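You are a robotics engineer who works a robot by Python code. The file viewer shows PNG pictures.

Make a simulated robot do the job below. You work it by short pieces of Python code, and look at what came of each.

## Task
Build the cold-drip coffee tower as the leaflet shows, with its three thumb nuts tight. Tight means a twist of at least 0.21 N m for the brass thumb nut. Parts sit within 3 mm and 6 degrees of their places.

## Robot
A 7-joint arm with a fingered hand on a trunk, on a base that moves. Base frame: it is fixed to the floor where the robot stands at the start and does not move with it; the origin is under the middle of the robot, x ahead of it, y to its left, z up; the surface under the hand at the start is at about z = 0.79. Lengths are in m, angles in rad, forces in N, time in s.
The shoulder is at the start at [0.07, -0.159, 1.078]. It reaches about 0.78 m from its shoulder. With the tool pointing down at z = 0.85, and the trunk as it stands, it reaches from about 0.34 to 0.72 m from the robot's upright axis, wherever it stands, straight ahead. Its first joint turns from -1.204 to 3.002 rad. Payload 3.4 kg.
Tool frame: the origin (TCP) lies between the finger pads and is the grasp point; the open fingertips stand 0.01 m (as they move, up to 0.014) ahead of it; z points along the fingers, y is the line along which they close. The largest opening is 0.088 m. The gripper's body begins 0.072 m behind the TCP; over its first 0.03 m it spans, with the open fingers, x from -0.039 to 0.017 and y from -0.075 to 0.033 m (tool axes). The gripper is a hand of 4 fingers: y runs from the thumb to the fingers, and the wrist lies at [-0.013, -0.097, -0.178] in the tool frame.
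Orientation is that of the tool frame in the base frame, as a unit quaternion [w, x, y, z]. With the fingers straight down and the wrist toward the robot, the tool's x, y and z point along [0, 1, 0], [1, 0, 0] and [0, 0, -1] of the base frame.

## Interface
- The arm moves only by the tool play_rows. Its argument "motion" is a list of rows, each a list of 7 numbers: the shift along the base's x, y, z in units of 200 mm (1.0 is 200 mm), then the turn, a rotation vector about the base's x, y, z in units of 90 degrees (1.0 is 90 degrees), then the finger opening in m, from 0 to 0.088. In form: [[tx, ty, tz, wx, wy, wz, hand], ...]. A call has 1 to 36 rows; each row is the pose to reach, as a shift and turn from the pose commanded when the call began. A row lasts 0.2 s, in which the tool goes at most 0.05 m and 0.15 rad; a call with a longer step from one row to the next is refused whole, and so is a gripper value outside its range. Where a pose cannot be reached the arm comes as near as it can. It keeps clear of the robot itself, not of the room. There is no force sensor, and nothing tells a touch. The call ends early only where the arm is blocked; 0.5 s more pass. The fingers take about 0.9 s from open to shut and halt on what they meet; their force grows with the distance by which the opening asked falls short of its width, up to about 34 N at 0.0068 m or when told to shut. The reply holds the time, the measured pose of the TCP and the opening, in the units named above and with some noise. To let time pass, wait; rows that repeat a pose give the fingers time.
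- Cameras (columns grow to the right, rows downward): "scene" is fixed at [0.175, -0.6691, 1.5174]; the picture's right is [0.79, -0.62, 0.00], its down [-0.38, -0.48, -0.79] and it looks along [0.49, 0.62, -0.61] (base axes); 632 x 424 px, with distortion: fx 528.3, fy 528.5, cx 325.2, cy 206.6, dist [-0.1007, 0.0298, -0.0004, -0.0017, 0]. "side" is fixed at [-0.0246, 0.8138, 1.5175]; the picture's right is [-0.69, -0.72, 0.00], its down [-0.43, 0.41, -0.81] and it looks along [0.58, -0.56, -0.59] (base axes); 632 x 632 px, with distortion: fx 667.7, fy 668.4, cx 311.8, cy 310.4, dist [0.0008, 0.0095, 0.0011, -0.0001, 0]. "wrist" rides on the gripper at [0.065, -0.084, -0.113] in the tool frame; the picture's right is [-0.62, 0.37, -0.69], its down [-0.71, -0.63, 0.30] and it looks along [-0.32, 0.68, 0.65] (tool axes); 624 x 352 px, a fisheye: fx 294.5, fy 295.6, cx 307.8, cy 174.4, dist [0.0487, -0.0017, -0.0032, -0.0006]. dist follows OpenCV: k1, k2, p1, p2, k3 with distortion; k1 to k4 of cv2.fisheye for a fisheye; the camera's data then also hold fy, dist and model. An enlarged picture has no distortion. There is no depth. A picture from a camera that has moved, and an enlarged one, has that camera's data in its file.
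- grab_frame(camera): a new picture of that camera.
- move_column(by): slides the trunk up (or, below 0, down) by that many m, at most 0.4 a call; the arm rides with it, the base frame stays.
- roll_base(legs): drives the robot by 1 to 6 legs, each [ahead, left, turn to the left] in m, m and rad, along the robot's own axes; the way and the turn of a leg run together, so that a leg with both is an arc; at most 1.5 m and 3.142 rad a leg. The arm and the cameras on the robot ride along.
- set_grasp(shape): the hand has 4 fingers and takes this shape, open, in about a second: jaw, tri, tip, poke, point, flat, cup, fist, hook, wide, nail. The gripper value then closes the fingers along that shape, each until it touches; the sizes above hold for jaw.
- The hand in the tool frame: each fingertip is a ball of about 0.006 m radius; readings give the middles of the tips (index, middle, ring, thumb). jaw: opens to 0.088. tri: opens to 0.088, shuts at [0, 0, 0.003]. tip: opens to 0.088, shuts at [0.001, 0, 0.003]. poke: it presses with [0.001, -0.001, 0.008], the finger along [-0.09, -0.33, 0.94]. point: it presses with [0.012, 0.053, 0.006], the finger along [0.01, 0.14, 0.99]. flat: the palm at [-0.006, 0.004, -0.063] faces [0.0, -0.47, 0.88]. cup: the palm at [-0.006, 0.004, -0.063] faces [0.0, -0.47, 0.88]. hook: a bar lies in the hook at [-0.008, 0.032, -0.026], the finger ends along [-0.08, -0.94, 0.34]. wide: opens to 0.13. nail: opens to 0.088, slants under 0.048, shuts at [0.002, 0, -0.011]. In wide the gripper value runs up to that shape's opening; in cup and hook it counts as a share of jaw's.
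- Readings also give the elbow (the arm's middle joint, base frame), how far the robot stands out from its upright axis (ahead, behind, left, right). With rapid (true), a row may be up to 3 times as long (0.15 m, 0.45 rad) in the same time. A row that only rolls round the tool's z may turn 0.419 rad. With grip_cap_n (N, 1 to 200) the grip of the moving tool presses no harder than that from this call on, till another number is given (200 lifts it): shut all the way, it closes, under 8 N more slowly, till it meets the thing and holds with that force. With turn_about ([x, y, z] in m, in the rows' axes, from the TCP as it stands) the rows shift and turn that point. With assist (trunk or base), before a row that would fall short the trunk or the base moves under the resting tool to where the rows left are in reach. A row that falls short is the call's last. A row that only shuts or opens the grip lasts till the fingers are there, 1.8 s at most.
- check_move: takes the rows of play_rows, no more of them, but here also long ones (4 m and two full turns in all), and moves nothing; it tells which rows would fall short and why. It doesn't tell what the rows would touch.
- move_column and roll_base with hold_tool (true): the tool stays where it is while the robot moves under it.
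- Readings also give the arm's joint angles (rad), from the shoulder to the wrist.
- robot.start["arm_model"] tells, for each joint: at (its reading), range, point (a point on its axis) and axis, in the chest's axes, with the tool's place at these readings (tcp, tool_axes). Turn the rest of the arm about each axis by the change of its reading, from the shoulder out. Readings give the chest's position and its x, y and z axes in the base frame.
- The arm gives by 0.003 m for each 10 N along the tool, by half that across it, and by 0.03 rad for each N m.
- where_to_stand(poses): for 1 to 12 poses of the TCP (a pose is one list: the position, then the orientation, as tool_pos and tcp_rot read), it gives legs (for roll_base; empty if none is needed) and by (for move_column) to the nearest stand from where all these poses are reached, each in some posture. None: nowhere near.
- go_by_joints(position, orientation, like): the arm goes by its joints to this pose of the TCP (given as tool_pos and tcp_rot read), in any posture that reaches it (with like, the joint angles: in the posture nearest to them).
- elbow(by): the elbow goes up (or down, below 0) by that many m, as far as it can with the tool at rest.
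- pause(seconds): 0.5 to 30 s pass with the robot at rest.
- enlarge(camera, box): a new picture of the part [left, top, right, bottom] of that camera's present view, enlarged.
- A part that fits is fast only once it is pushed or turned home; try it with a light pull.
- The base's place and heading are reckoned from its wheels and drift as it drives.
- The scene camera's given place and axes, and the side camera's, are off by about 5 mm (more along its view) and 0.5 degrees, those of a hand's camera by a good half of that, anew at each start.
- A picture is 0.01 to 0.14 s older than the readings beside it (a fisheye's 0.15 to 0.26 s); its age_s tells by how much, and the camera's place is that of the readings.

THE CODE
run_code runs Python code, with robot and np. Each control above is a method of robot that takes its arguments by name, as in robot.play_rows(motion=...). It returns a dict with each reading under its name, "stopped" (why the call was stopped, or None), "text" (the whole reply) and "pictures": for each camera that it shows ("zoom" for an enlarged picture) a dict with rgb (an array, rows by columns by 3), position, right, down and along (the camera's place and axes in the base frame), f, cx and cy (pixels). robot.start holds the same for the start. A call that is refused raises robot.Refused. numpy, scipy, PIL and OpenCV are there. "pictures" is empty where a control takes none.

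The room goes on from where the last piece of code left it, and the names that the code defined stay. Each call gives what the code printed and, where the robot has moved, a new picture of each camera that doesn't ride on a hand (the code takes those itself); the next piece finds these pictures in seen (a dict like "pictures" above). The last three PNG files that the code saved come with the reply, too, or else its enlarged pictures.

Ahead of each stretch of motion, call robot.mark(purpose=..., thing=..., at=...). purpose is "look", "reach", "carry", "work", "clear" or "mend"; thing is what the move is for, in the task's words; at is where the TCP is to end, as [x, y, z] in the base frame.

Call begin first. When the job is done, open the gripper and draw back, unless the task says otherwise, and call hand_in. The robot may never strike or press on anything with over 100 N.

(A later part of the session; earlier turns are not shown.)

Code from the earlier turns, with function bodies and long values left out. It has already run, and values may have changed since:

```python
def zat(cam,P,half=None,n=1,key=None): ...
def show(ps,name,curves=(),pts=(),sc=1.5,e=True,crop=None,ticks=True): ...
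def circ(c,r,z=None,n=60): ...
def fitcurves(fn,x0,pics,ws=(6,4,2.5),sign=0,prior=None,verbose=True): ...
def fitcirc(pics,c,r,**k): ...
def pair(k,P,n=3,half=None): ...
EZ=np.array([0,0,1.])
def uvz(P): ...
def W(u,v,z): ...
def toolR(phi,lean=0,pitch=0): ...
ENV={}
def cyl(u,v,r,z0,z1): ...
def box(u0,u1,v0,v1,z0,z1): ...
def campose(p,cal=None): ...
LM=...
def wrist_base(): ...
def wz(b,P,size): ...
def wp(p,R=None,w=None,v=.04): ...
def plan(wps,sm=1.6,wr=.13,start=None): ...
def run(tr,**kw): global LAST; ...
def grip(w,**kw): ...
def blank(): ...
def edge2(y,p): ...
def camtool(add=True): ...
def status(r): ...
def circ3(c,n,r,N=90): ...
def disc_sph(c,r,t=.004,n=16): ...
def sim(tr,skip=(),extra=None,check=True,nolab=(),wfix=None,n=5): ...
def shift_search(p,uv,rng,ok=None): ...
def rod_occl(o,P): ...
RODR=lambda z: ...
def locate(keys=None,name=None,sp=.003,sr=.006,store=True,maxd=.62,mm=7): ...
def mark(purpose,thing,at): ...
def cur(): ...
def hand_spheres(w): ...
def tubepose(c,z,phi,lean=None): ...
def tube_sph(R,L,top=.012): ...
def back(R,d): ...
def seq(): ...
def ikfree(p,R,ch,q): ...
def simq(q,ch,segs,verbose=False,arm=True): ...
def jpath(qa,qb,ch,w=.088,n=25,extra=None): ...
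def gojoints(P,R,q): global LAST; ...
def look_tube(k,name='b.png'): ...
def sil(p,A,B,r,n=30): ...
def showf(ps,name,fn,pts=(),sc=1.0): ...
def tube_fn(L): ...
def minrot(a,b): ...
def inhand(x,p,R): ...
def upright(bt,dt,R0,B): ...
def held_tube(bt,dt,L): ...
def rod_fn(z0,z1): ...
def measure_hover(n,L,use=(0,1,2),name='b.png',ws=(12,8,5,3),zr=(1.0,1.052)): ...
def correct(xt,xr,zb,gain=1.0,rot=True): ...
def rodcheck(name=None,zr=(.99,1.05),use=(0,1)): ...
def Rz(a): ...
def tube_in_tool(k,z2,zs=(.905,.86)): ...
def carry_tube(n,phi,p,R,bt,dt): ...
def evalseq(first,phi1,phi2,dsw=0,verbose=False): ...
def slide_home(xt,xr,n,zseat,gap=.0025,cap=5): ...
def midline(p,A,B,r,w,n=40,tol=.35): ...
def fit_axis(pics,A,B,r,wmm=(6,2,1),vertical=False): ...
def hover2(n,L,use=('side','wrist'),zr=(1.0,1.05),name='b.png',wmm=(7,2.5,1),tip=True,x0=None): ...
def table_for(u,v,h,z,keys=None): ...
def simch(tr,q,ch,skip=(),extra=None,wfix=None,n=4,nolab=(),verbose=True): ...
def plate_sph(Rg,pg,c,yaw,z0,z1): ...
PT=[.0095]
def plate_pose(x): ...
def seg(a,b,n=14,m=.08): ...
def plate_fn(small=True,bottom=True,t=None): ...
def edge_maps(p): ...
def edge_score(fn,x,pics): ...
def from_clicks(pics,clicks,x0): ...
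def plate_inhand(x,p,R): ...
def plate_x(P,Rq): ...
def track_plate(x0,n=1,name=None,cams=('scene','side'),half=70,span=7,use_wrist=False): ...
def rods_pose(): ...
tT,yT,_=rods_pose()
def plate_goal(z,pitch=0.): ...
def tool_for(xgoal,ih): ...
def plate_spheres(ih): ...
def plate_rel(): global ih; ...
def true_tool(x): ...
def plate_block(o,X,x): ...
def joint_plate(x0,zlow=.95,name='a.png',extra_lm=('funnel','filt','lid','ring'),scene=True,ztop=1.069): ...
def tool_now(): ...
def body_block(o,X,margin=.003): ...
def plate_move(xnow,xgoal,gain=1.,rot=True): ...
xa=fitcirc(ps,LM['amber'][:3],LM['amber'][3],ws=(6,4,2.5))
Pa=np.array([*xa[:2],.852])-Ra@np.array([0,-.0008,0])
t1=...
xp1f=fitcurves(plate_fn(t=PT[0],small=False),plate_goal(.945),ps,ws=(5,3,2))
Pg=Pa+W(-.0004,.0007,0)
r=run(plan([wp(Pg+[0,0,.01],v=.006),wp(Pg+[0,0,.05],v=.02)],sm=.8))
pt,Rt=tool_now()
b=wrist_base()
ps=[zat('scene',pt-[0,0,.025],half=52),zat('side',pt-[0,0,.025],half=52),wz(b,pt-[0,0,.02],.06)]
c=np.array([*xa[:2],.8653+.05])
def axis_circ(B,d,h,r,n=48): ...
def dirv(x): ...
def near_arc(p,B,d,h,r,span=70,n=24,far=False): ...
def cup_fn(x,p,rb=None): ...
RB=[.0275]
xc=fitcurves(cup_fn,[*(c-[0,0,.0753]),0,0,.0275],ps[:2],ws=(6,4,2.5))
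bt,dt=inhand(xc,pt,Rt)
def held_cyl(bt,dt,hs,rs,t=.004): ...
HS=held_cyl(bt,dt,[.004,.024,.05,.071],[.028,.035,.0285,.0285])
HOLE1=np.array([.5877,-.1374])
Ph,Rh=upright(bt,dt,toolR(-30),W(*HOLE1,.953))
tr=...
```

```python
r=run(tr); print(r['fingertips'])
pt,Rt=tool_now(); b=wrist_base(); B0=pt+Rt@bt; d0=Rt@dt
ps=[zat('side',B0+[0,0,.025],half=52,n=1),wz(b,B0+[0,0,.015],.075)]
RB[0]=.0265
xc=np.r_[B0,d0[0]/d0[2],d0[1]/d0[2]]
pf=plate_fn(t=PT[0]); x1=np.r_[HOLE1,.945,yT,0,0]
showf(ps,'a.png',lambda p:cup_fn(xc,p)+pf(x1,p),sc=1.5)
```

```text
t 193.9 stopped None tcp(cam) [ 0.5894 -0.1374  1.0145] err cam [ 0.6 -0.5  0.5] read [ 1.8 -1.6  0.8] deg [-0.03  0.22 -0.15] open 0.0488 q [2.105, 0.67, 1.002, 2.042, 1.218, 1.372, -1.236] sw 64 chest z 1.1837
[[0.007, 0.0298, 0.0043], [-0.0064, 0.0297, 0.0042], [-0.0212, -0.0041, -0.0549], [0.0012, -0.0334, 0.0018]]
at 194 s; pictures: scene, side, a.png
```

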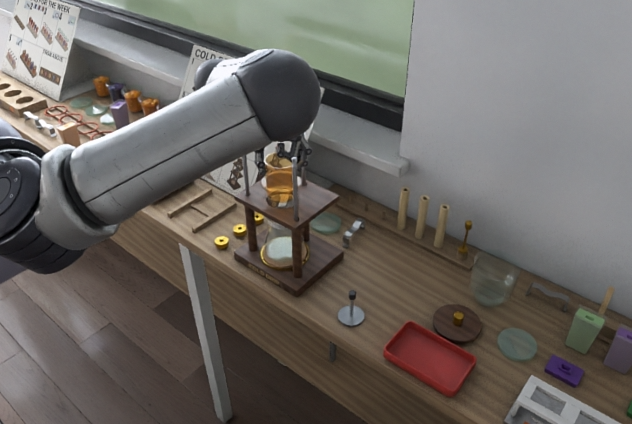

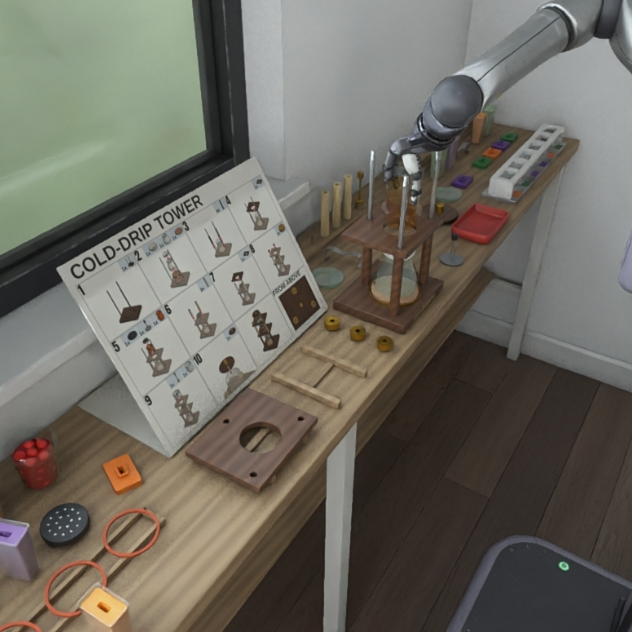

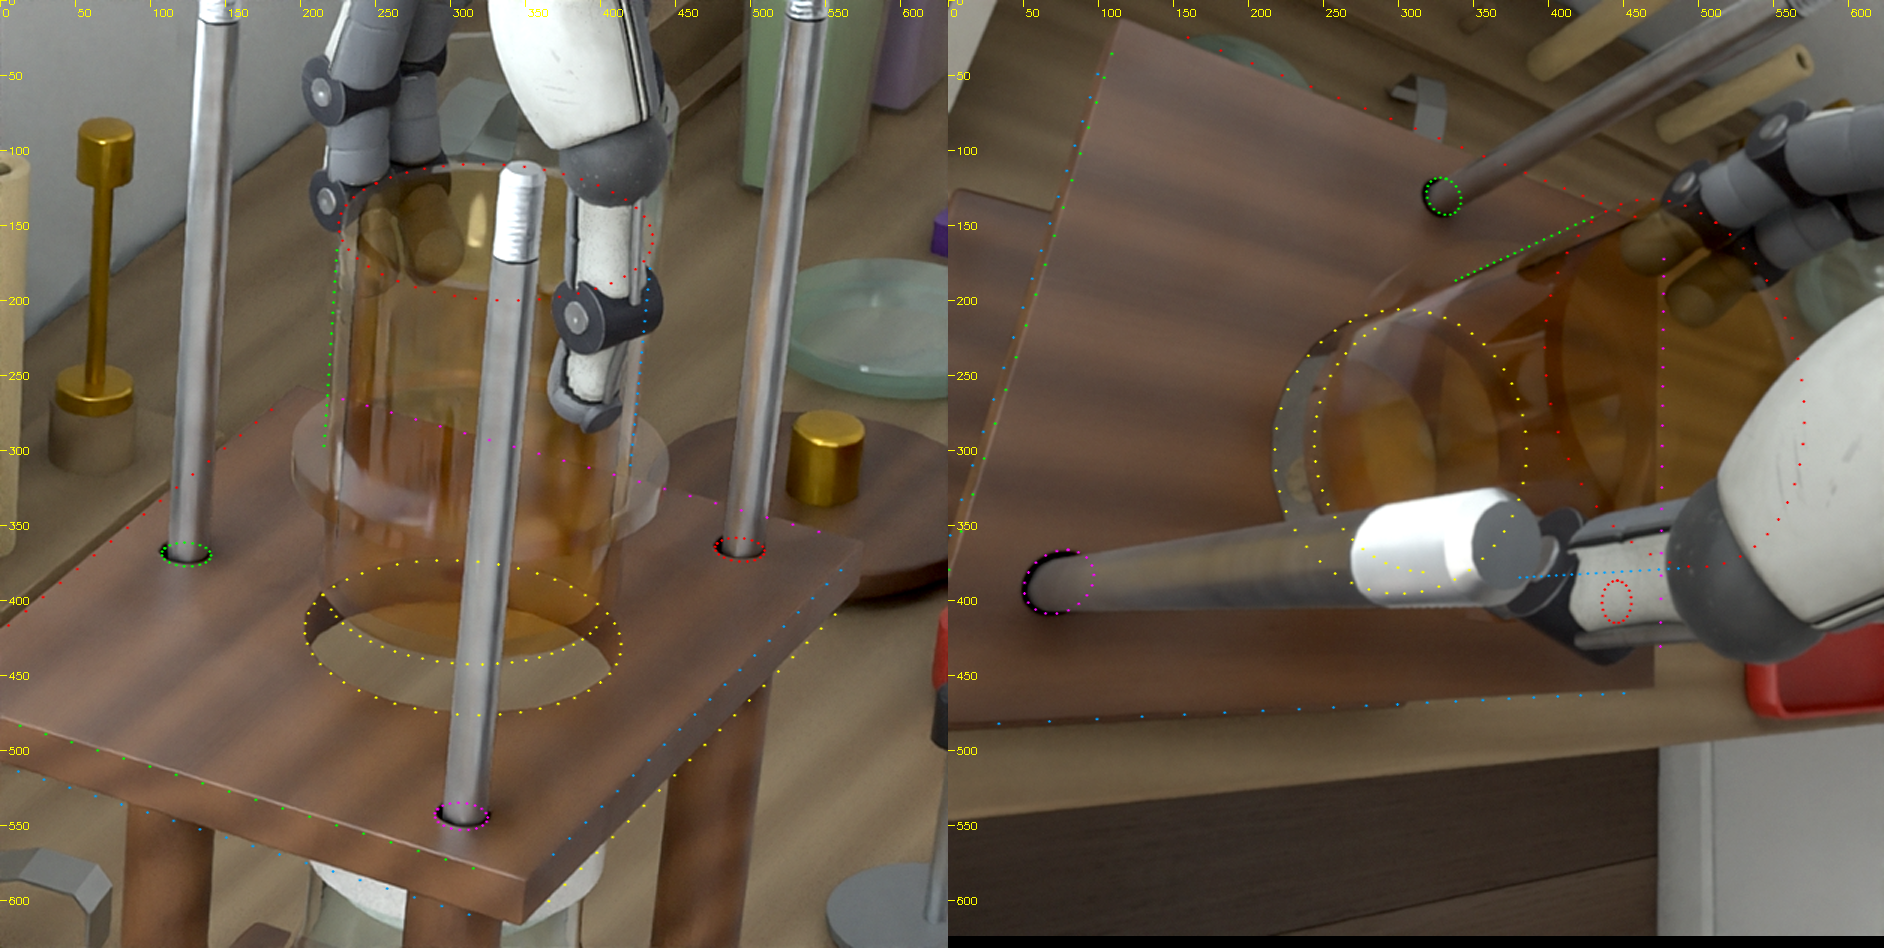

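```python
pc=[zat('scene',B0+[0,0,.02],half=60,n=1),ps[0]]
x1=fitcurves(plate_fn(t=PT[0],small=False),x1,pc,ws=(4,3,2)); print(np.degrees(x1[3:])); HOLE1=x1[:2].copy()
def cup_fn2(x,p):
    B=x[:3]; d=dirv(x)
    return [axis_circ(B,d,.0753,.0285)]+sil(p,B+d*.034,B+d*.07,.0285,20)+[near_arc(p,B,d,0,x[5]),near_arc(p,B,d,x[7],x[6],span=100)]
xc=fitcurves(cup_fn2,[*xc[:5],.026,.034,.022],pc,ws=(6,4,2.5)); print('cup - hole',np.round((uvz(xc[:3])-x1[:3])*1e3,1),np.degrees(uvz([xc[3],xc[4],0])))
showf(pc,'a.png',lambda p:cup_fn2(xc,p)+pf(x1,p)[4:5],sc=1.5)
```

```text
fit [ 0.5876 -0.1371  0.9458  0.0103 -0.0008 -0.0013] med 0.28 n 318
[ 0.5888 -0.0441 -0.0748]
fit [ 0.6024 -0.0041  0.9549  0.0077 -0.0174  0.0259  0.0341  0.0234] med 0.49 n 245
cup - hole [-0.7  1.3  9.2] [ 0.2119 -1.0707  0.    ]
at 194 s; pictures: a.png
```

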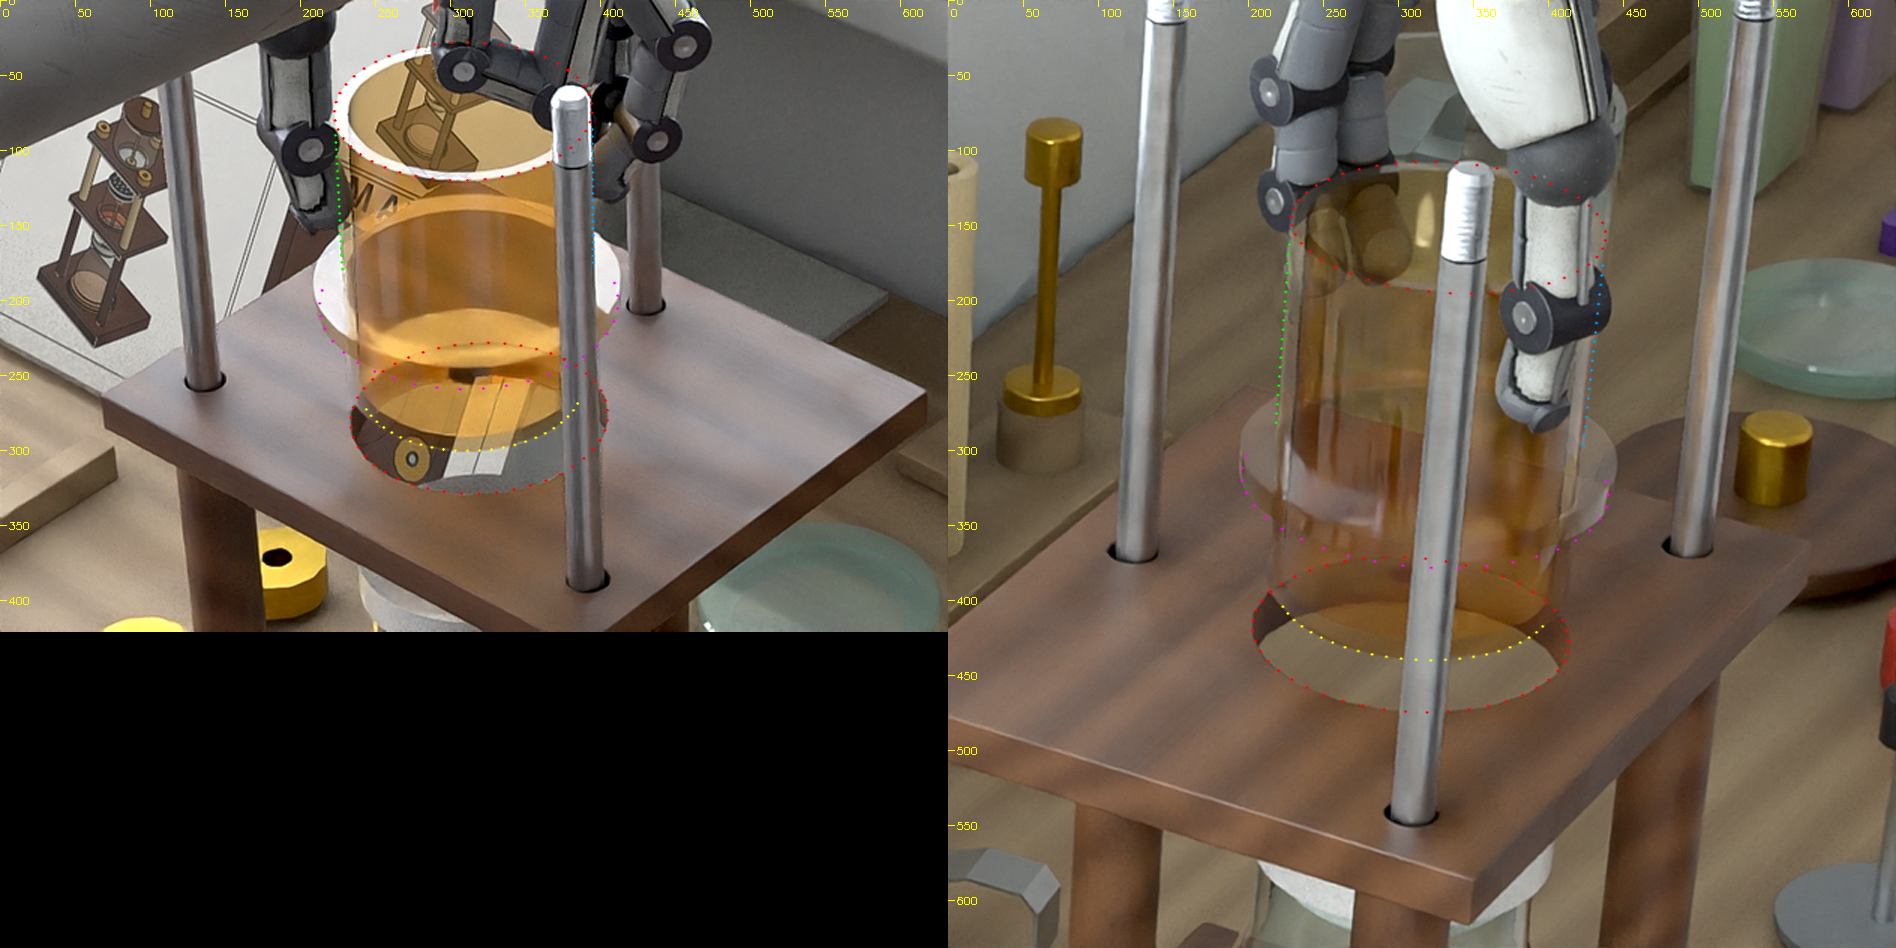

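```python
p,R=cur(); P1=p+W(.0006,-.0008,-.008); P2=P1-[0,0,.0232]
tr=plan([wp(P1,v=.004),wp(P2+[0,0,.004],v=.005),wp(P2,v=.003)],sm=.8)
r=run(tr); print(r['fingertips'])
pc=pair('x',W(*HOLE1,.965),n=1,half=56)
x0=xc.copy(); x0[:3]+=P2-p
xc2=fitcurves(lambda x,p:[c for i,c in enumerate(cup_fn2(np.r_[x,xc[5:]],p)) if i!=3],x0[:5],pc,ws=(6,4,2.5)); print('cup - hole',np.round((uvz(xc2[:3])-x1[:3])*1e3,1),np.degrees(uvz([xc2[3],xc2[4],0])))
showf(pc,'a.png',lambda p:cup_fn2(np.r_[xc2,xc[5:]],p),sc=1.5)
```

```text
t 196.8 stopped None tcp(cam) [ 0.588  -0.1382  0.9835] err cam [-1.3 -0.4  0.7] read [ 0.3 -0.   0.6] deg [ 0.04  0.15 -0.13] open 0.0486 q [2.047, 0.651, 0.96, 2.042, 1.145, 1.333, -1.178] sw 63 chest z 1.1837
[[0.0065, 0.0289, 0.0037], [-0.0064, 0.0297, 0.0042], [-0.0212, -0.0041, -0.0549], [0.0012, -0.0334, 0.0018]]
fit [ 0.6015 -0.0049  0.9237  0.0201 -0.0118] med 0.67 n 213
cup - hole [ -1.8   0.7 -22. ] [ 0.978  -0.9126  0.    ]
at 197 s; pictures: scene, side, a.png
```

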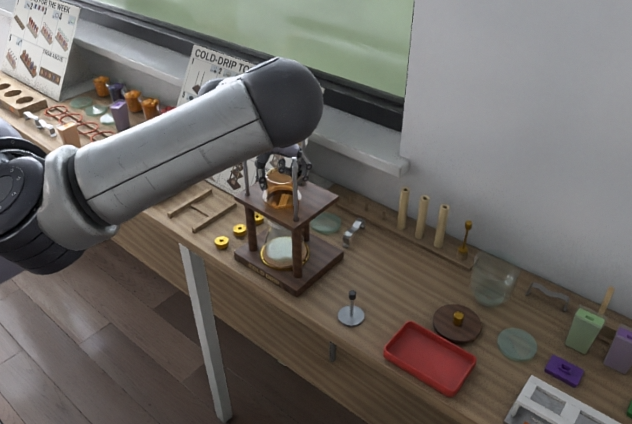

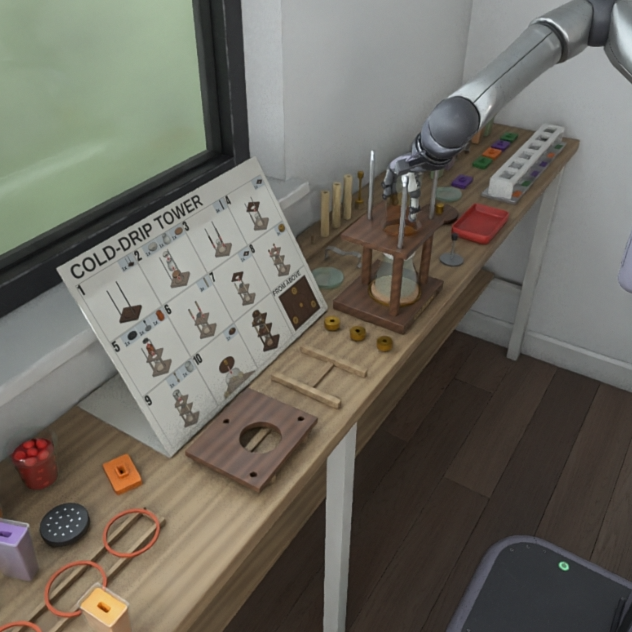

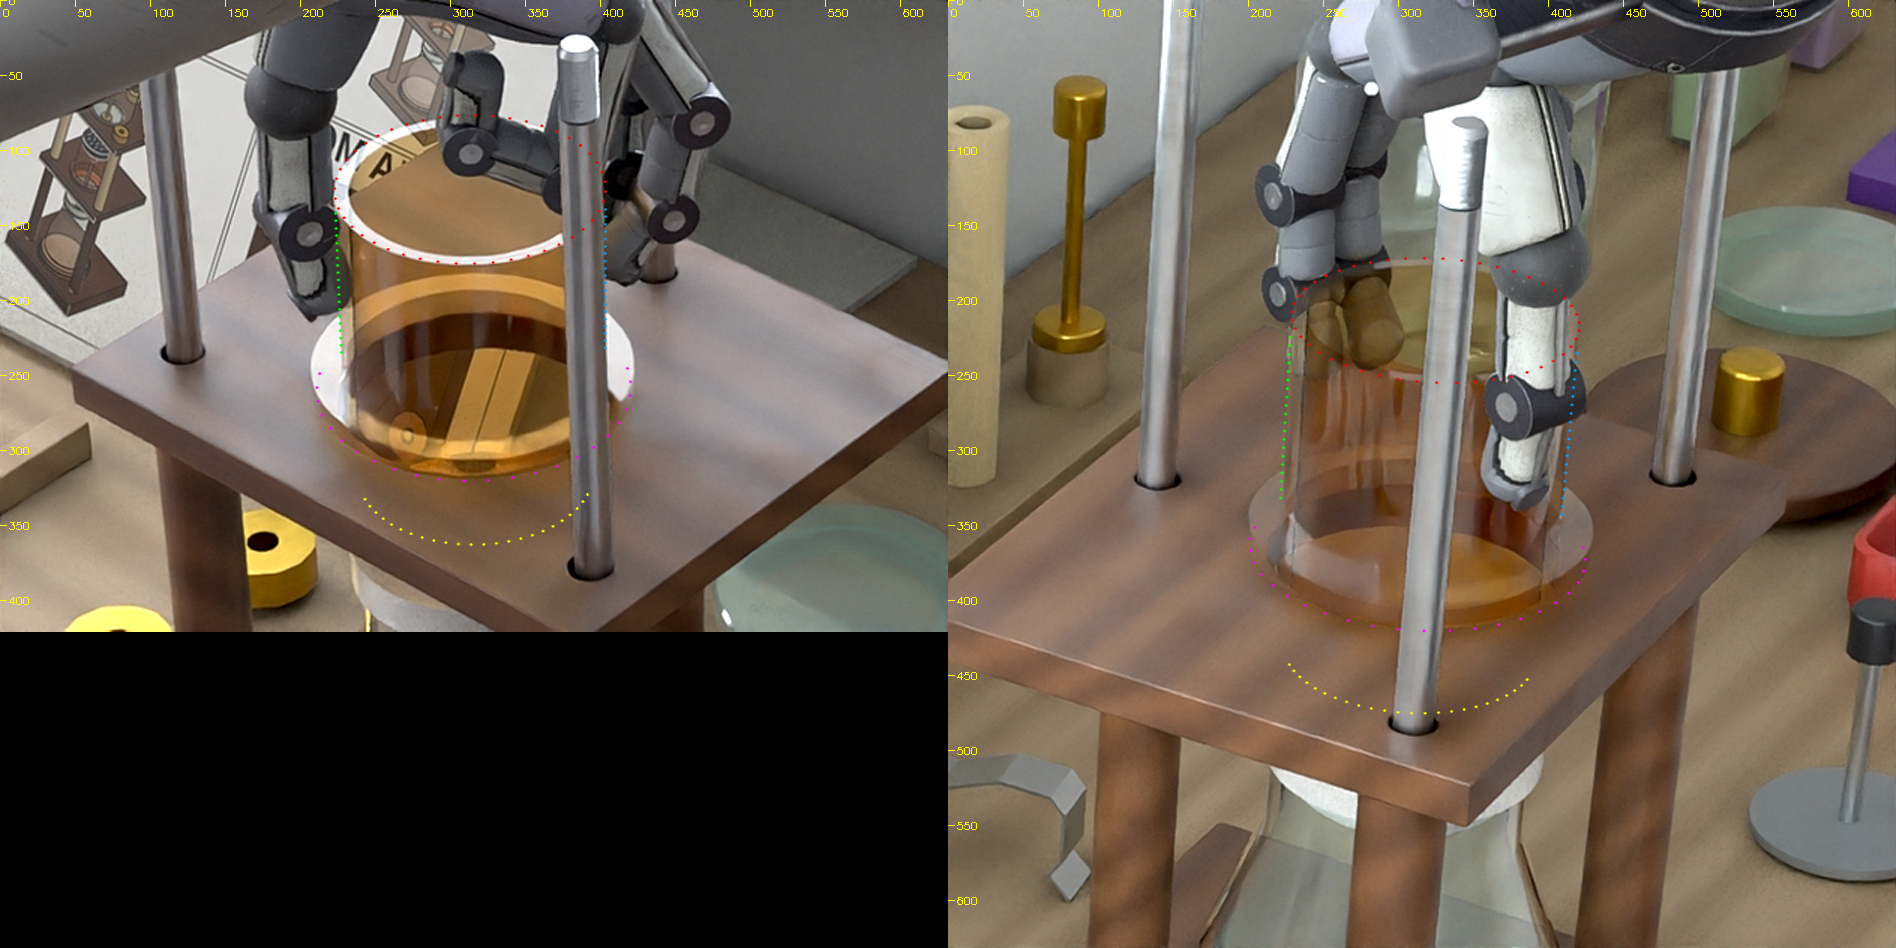

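```python
p,R=cur(); r=run(plan([wp(p+W(.0006,0,-.0022),v=.002)],sm=.6))
mark('clear','amber cup',p+[0,0,.12]); r=grip(.067)
pc=pair('x',W(*HOLE1,.975),n=1,half=52)
xrim=fitcirc(pc,W(*HOLE1,.997),.0285,ws=(8,5,3,2)); print('rim',uvz(xrim[:3]),xrim[3])
pfi=pair('filt',W(.5547,-.328,.82),n=1,half=52)
xf=fitcirc(pfi,LM['filt'][:3],LM['filt'][3],ws=(6,4,2.5)); xk=fitcirc(pfi,[*xf[:2],.8512],.0062,ws=(6,4,2.5)); print('filter',uvz(xf[:3]),xf[3],'knob',uvz(xk[:3]),xk[3])
show(pc,'a.png',curves=[circ(xrim[:3],xrim[3],n=48),circ(xrim[:3],.0255,n=48)],sc=1.5)
show(pfi,'b.png',curves=[circ(xf[:3],xf[3],n=48),circ(xk[:3],xk[3],n=24),circ([*xf[:2],.79],xf[3],n=48)],sc=1.5)
```

```text
t 197.5 stopped None tcp(cam) [ 0.5905 -0.1389  0.9817] err cam [ 0.5 -1.1  1.1] read [ 1.6 -0.3  1.5] deg [-0.04  0.17 -0.05] open 0.0486 q [2.042, 0.648, 0.956, 2.035, 1.14, 1.33, -1.175] sw 63 chest z 1.185
t 198.8 stopped None tcp(cam) [ 0.5898 -0.139   0.9808] err cam [-0.1 -1.2  0.2] read [0.4 0.5 0.1] deg [ 0.07  0.23 -0.14] open 0.0679 q [2.04, 0.648, 0.956, 2.035, 1.14, 1.328, -1.175] sw 63 chest z 1.1849
fit [ 0.6043 -0.0073  0.996   0.0278] med 0.67 n 154
rim [ 0.588  -0.1393  0.996 ] 0.027779496013836565
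fit [ 0.613  -0.1986  0.7939  0.0238] med 0.28 n 178
fit [ 0.6129 -0.1986  0.8513  0.0064] med 0.4 n 176
filter [ 0.5547 -0.328   0.7939] 0.02379622111314981 knob [ 0.5546 -0.3279  0.8513] 0.00639783591541394
at 199 s; pictures: scene, side, a.png, b.png
```

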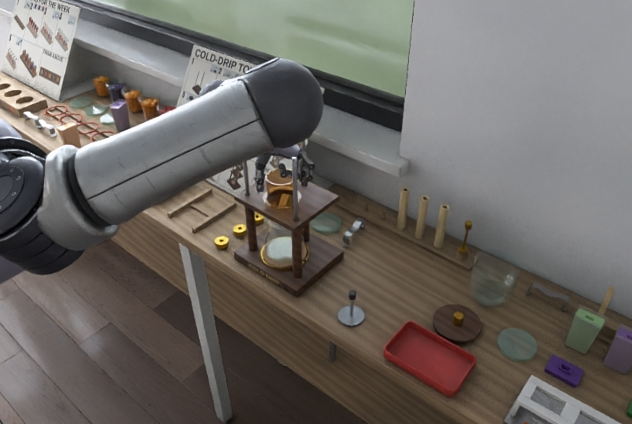

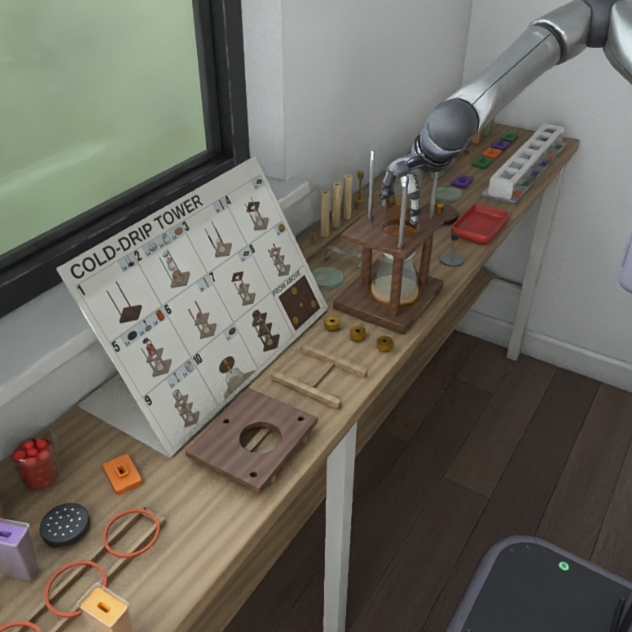

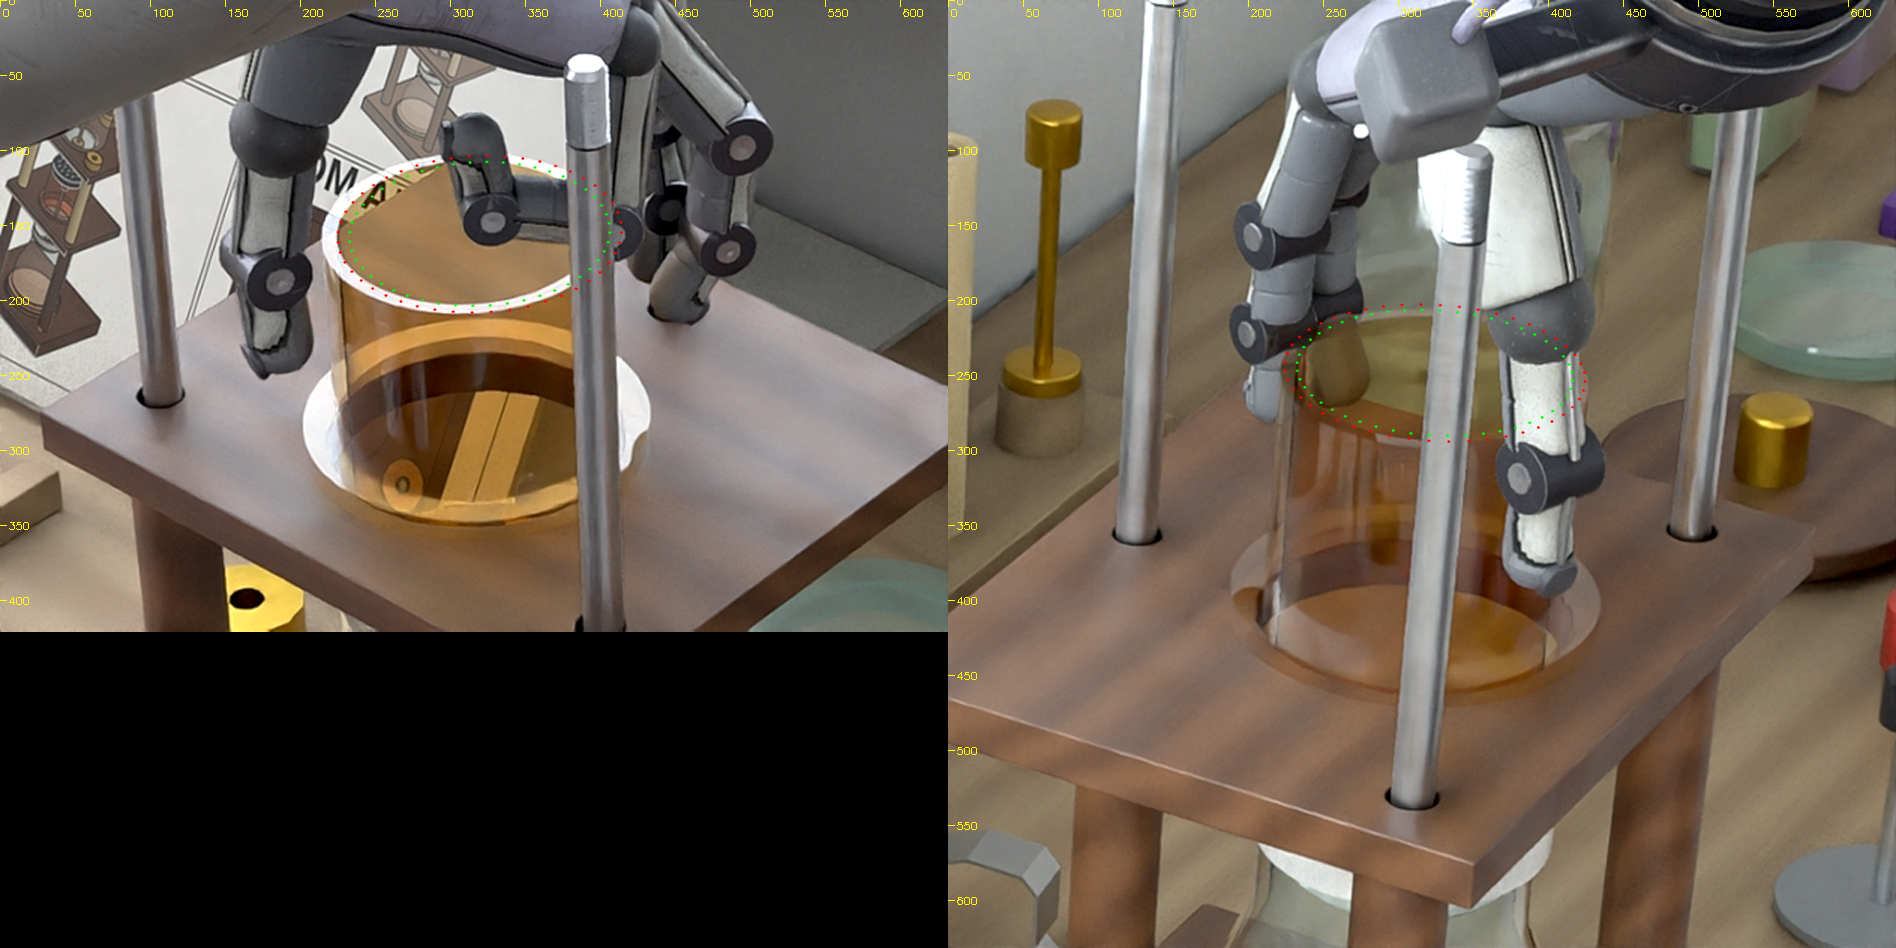

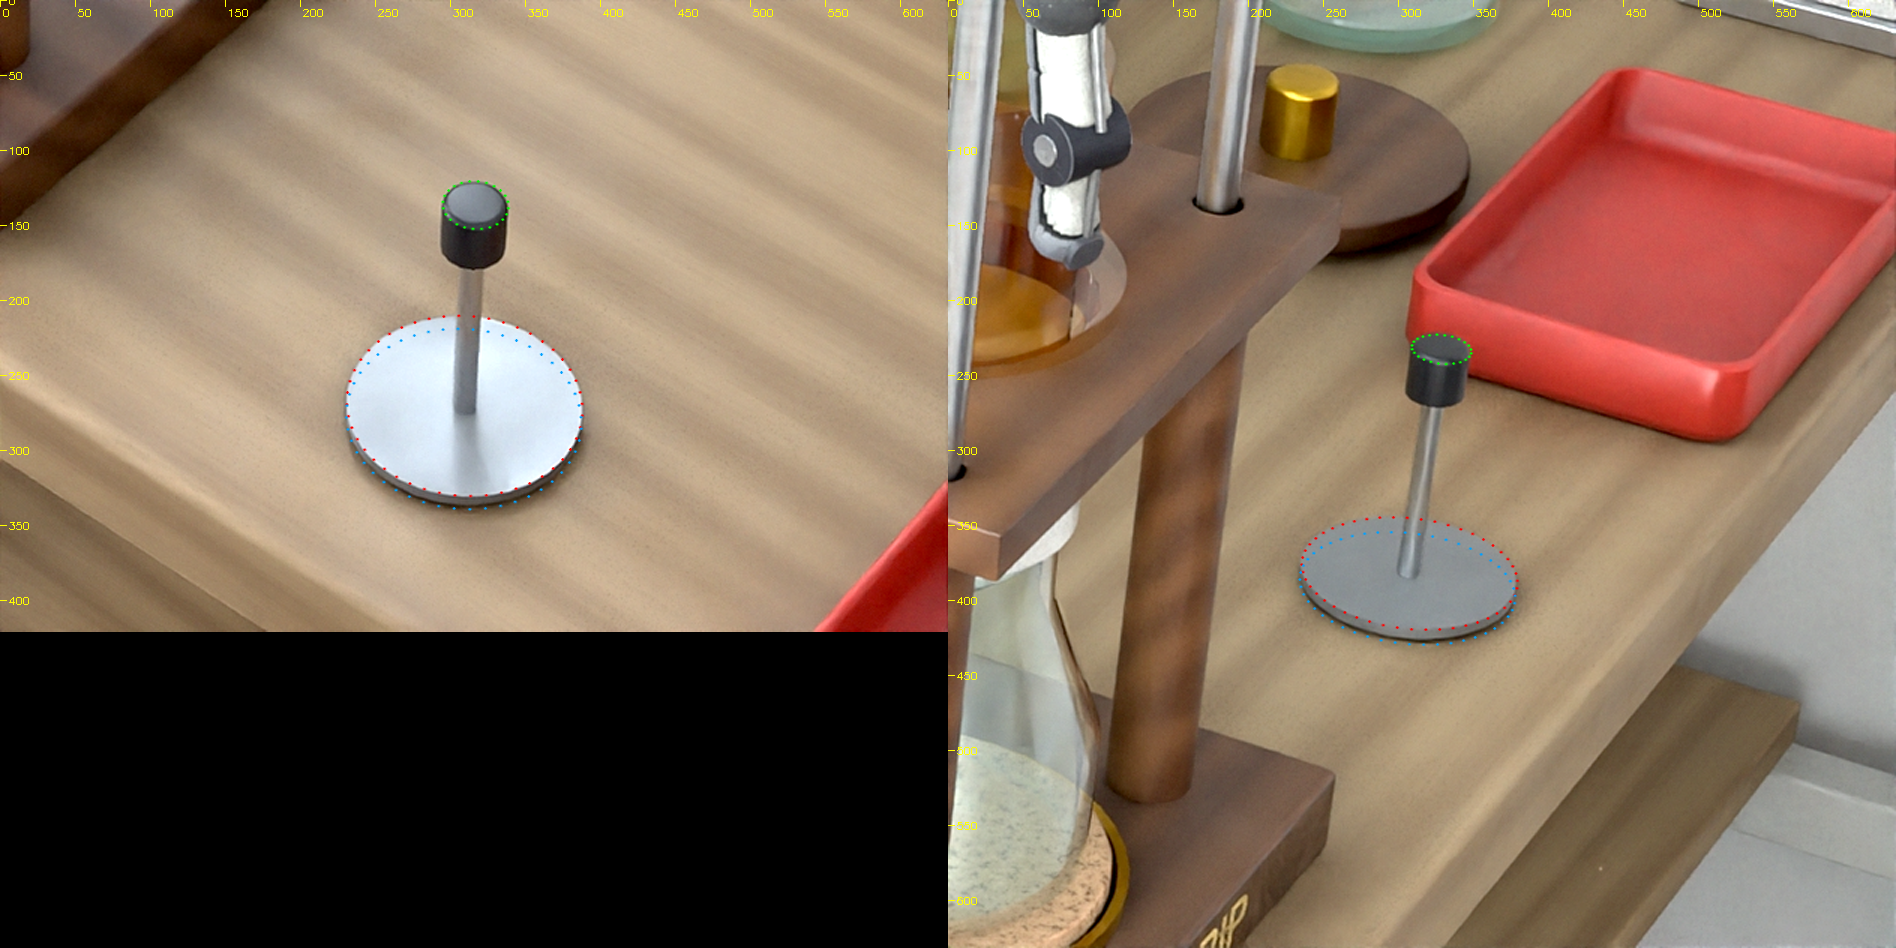

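```python
ENV['cup']=cyl(*HOLE1,.029,.945,.997); ENV['plate1']=box(.537,.663,-.213,-.062,.935,.946)
Rf=toolR(-8); Pf=np.array([*xk[:2],.851])-Rf@np.array([-.0003,-.002,0])
p,R=cur()
t1=plan([wp(p+[0,0,.03],v=.02),wp(p+[0,0,.125],v=.045),wp(W(.565,-.26,1.11),toolR(-20),w=.034,v=.045),wp(Pf+W(0,-.005,.15),Rf,v=.045),wp(Pf+[0,0,.025],v=.035)],sm=1.4)
ok=sim(t1,skip=('cup',),n=7)
if ok:
    mark('reach','filter',Pf); r=run(t1)
    b=locate(keys=['filt','lid','res','ring']); pt,Rt=b['tool']; print('true - goal',np.round(uvz(pt-Pf)*1e3,1),r['fingertips'])
    tips=np.array(r['fingertips'])@Rt.T+pt
    pc=pair('x',W(*HOLE1,.975),n=1,half=52)
    two=lambda x,p:[circ(x[:3],x[3],n=60),circ(x[:3],x[4],n=60)]
    xrim=fitcurves(two,[*W(.5868,-.1372,.9962),.0285,.0255],pc,ws=(4,3,2)); print('rim',uvz(xrim[:3]),xrim[3:])
    showf(pc,'a.png',lambda p:two(xrim,p),sc=1.3)
    show([zat('scene',Pf+[0,0,.015],half=40),zat('side',Pf+[0,0,.015],half=40)],'b.png',pts=list(tips),sc=1)
```

```text
15 rows; hand [(0.0115, 'rodB', 'index', 0), (0.0144, 'rodL', 'palm', 0), (0.0199, 'filtk', 'thumb', 14), (0.0252, 'rodR', 'palm', 0), (0.0305, 'plate1', 'middle', 0), (0.0454, 'tB', 'index', 0), (0.0534, 'tL', 'thumb', 0)] arm (0.063, 'rodL', 0) q [ 1.99  1.38  0.65  2.04  0.7   0.74 -1.89] sw 71 e 0.0 limit margin 0.33 (4, 8)
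check: every row is in reach
t 202.3 stopped None tcp(cam) [ 0.557  -0.3285  0.8765] err cam [ 0.4 -0.7  0.5] read [-0.7 -0.6  0.9] deg [-0.03 -0.05 -0.22] open 0.0347 q [2.016, 1.377, 0.634, 2.044, 0.705, 0.742, -1.888] sw 71 chest z 1.1843
locate: tcp off (u,v,z) mm [-1.  -1.2  2.4] rot deg [-0.12 -0.03 -0.03] sd [1.2 1.4 1.4] {'filt': 0.2}
true - goal [-0.6 -1.8 27.8] [[0.0073, 0.0229, 0.0029], [-0.0063, 0.0233, 0.0021], [-0.0207, -0.0063, -0.0462], [-0.0004, -0.0238, 0.0021]]
fit [ 0.6027 -0.0053  0.996   0.0285  0.0255] med 0.26 n 233
rim [ 0.5869 -0.1371  0.996 ] [0.0285 0.0255]
at 202 s; pictures: scene, side, a.png, b.png
```

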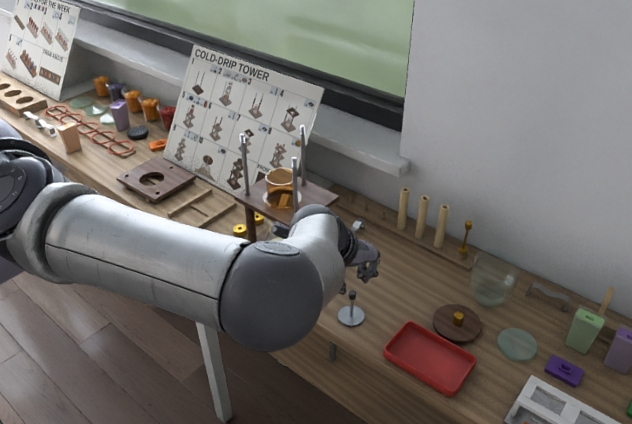

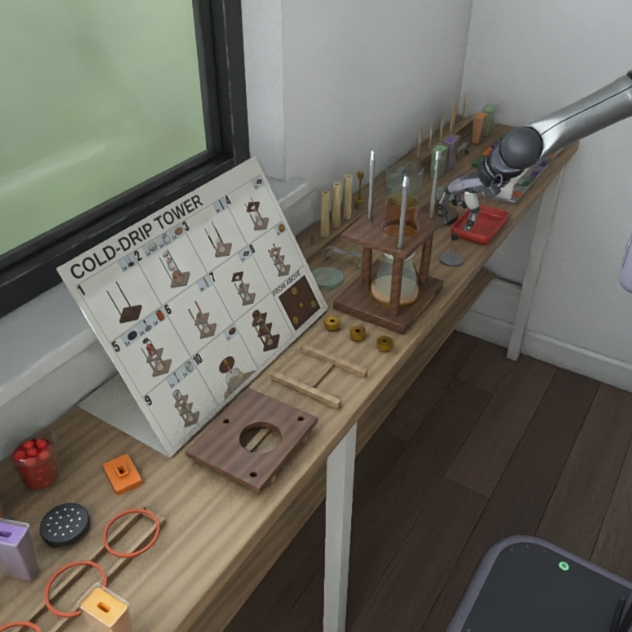

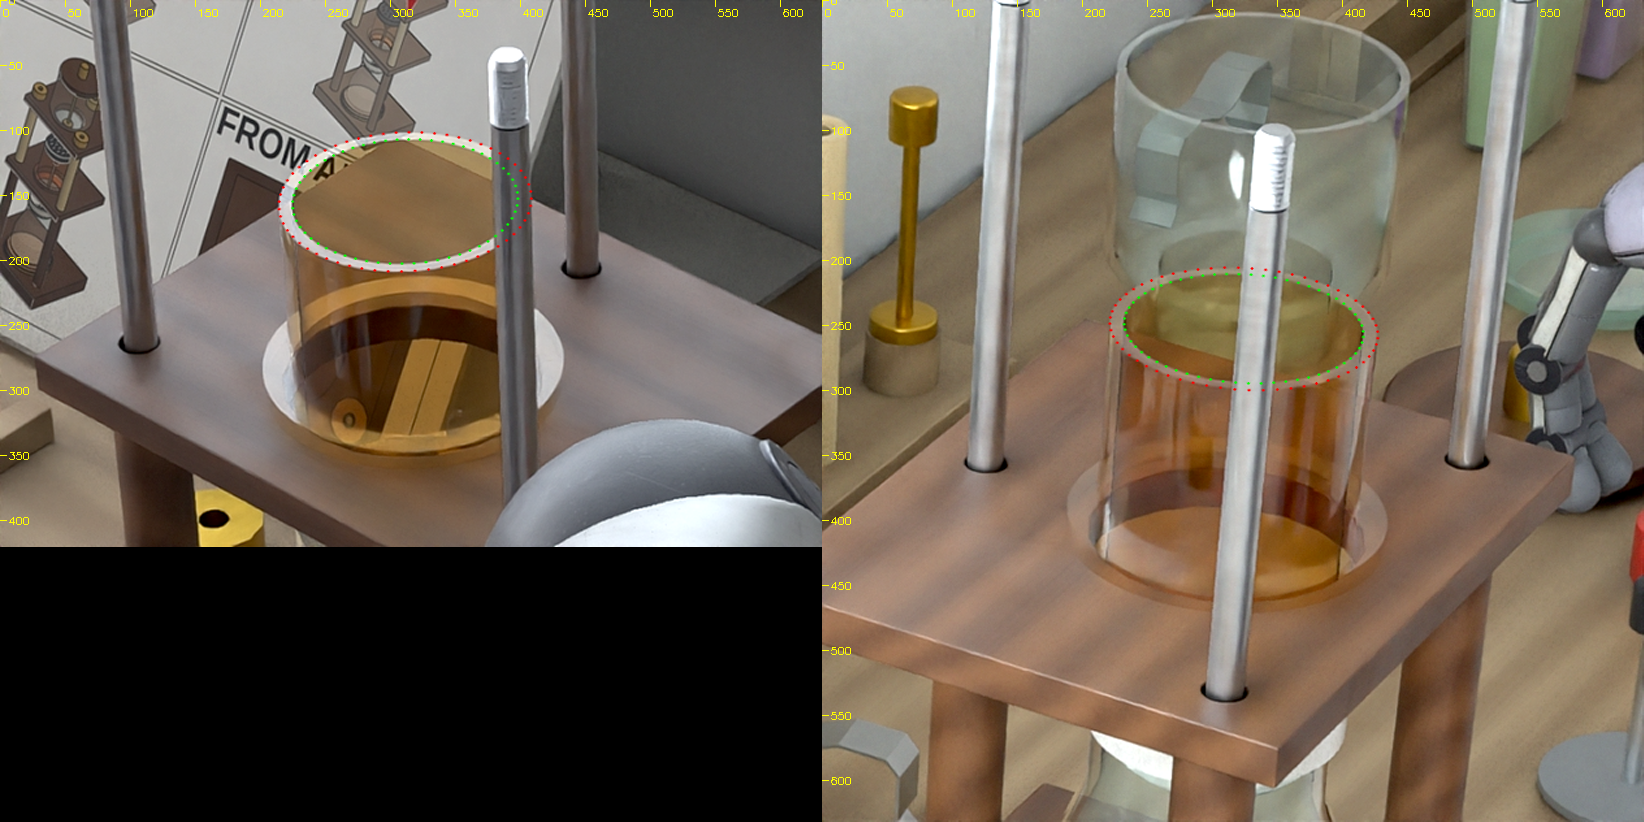

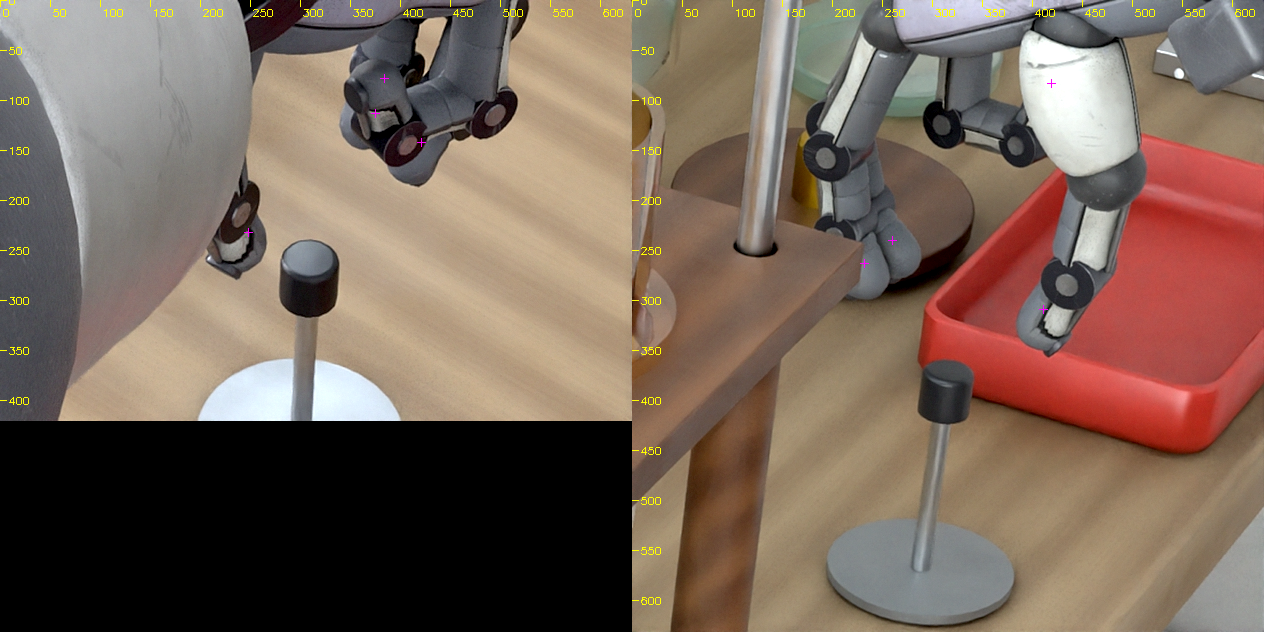

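```python
CUP=uvz(xrim[:3]); LM['cuprim']=np.r_[xrim[:3],.0285]; LM.pop('funnel',None)
Pg=Pf+W(0,.0012,0)
run(plan([wp(Pg,w=.026,v=.01)],sm=.8))
r=grip(0.0,grip_cap_n=6); print(r['fingertips'])
LM.pop('filt'); ENV.pop('filt'); ENV.pop('filtk')
mark('carry','filter',W(*CUP[:2],.992))
r=run(plan([wp(Pg+[0,0,.008],v=.005),wp(Pg+[0,0,.035],v=.015)],sm=.8)); print(r['fingertips'])
pt,Rt=tool_now()
ps=[zat('scene',pt-[0,0,.025],half=44),zat('side',pt-[0,0,.025],half=44)]
def filt_fn(x,p):
    B=x[:3]; d=dirv(x)
    return [axis_circ(B,d,.003,.0238,60)]+sil(p,B+d*.012,B+d*.044,.0022,20)
x0=np.r_[xf[:2],.791+.035,0,0]
xF=fitcurves(filt_fn,x0,ps,ws=(14,9,5,3,2)); print(uvz(xF[:3]),np.degrees(uvz([xF[3],xF[4],0])))
showf(ps,'a.png',lambda p:filt_fn(xF,p)+[axis_circ(xF[:3],dirv(xF),.0603,.0065,24)],sc=1.5)
bt,dt=inhand(xF,pt,Rt); print(bt,dt)
```

```text
t 203.6 stopped None tcp(cam) [ 0.5579 -0.3282  0.8515] err cam [ 1.3 -1.6  0.5] read [ 1.  -0.1  0.9] deg [-0.16 -0.1  -0.26] open 0.0252 q [1.869, 1.328, 0.691, 1.995, 0.602, 0.695, -1.78] sw 67 chest z 1.1847
t 205.0 stopped None tcp(cam) [ 0.5579 -0.3284  0.8514] err cam [ 1.4 -1.7  0.4] read [ 0.9 -0.4  0.7] deg [-0.15 -0.1  -0.3 ] open 0.0063 q [1.869, 1.33, 0.691, 1.995, 0.602, 0.695, -1.78] sw 67 chest z 1.1846
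[[0.0071, 0.007, 0.0029], [-0.008, 0.0082, 0.0028], [-0.0209, -0.0057, -0.0485], [0.0012, -0.0089, 0.0018]]
t 206.5 stopped None tcp(cam) [ 0.5565 -0.3272  0.8861] err cam [-0.1 -0.5  0.1] read [-1.1 -0.2 -0.6] deg [-0.15 -0.12 -0.14] open 0.0062 q [1.988, 1.396, 0.693, 2.058, 0.728, 0.77, -1.925] sw 73 chest z 1.1846
[[0.0071, 0.007, 0.0029], [-0.0058, 0.009, 0.0036], [-0.0209, -0.004, -0.0523], [0.0014, -0.0116, 0.0018]]
fit [ 0.613  -0.1979  0.8253 -0.0009 -0.0077] med 0.28 n 197
[ 0.5548 -0.3272  0.8253] [-0.1486 -0.4171  0.    ]
[-0.0002 -0.0019  0.0607] [-0.0099  0.0009 -1.    ]
at 207 s; pictures: scene, side, a.png
```

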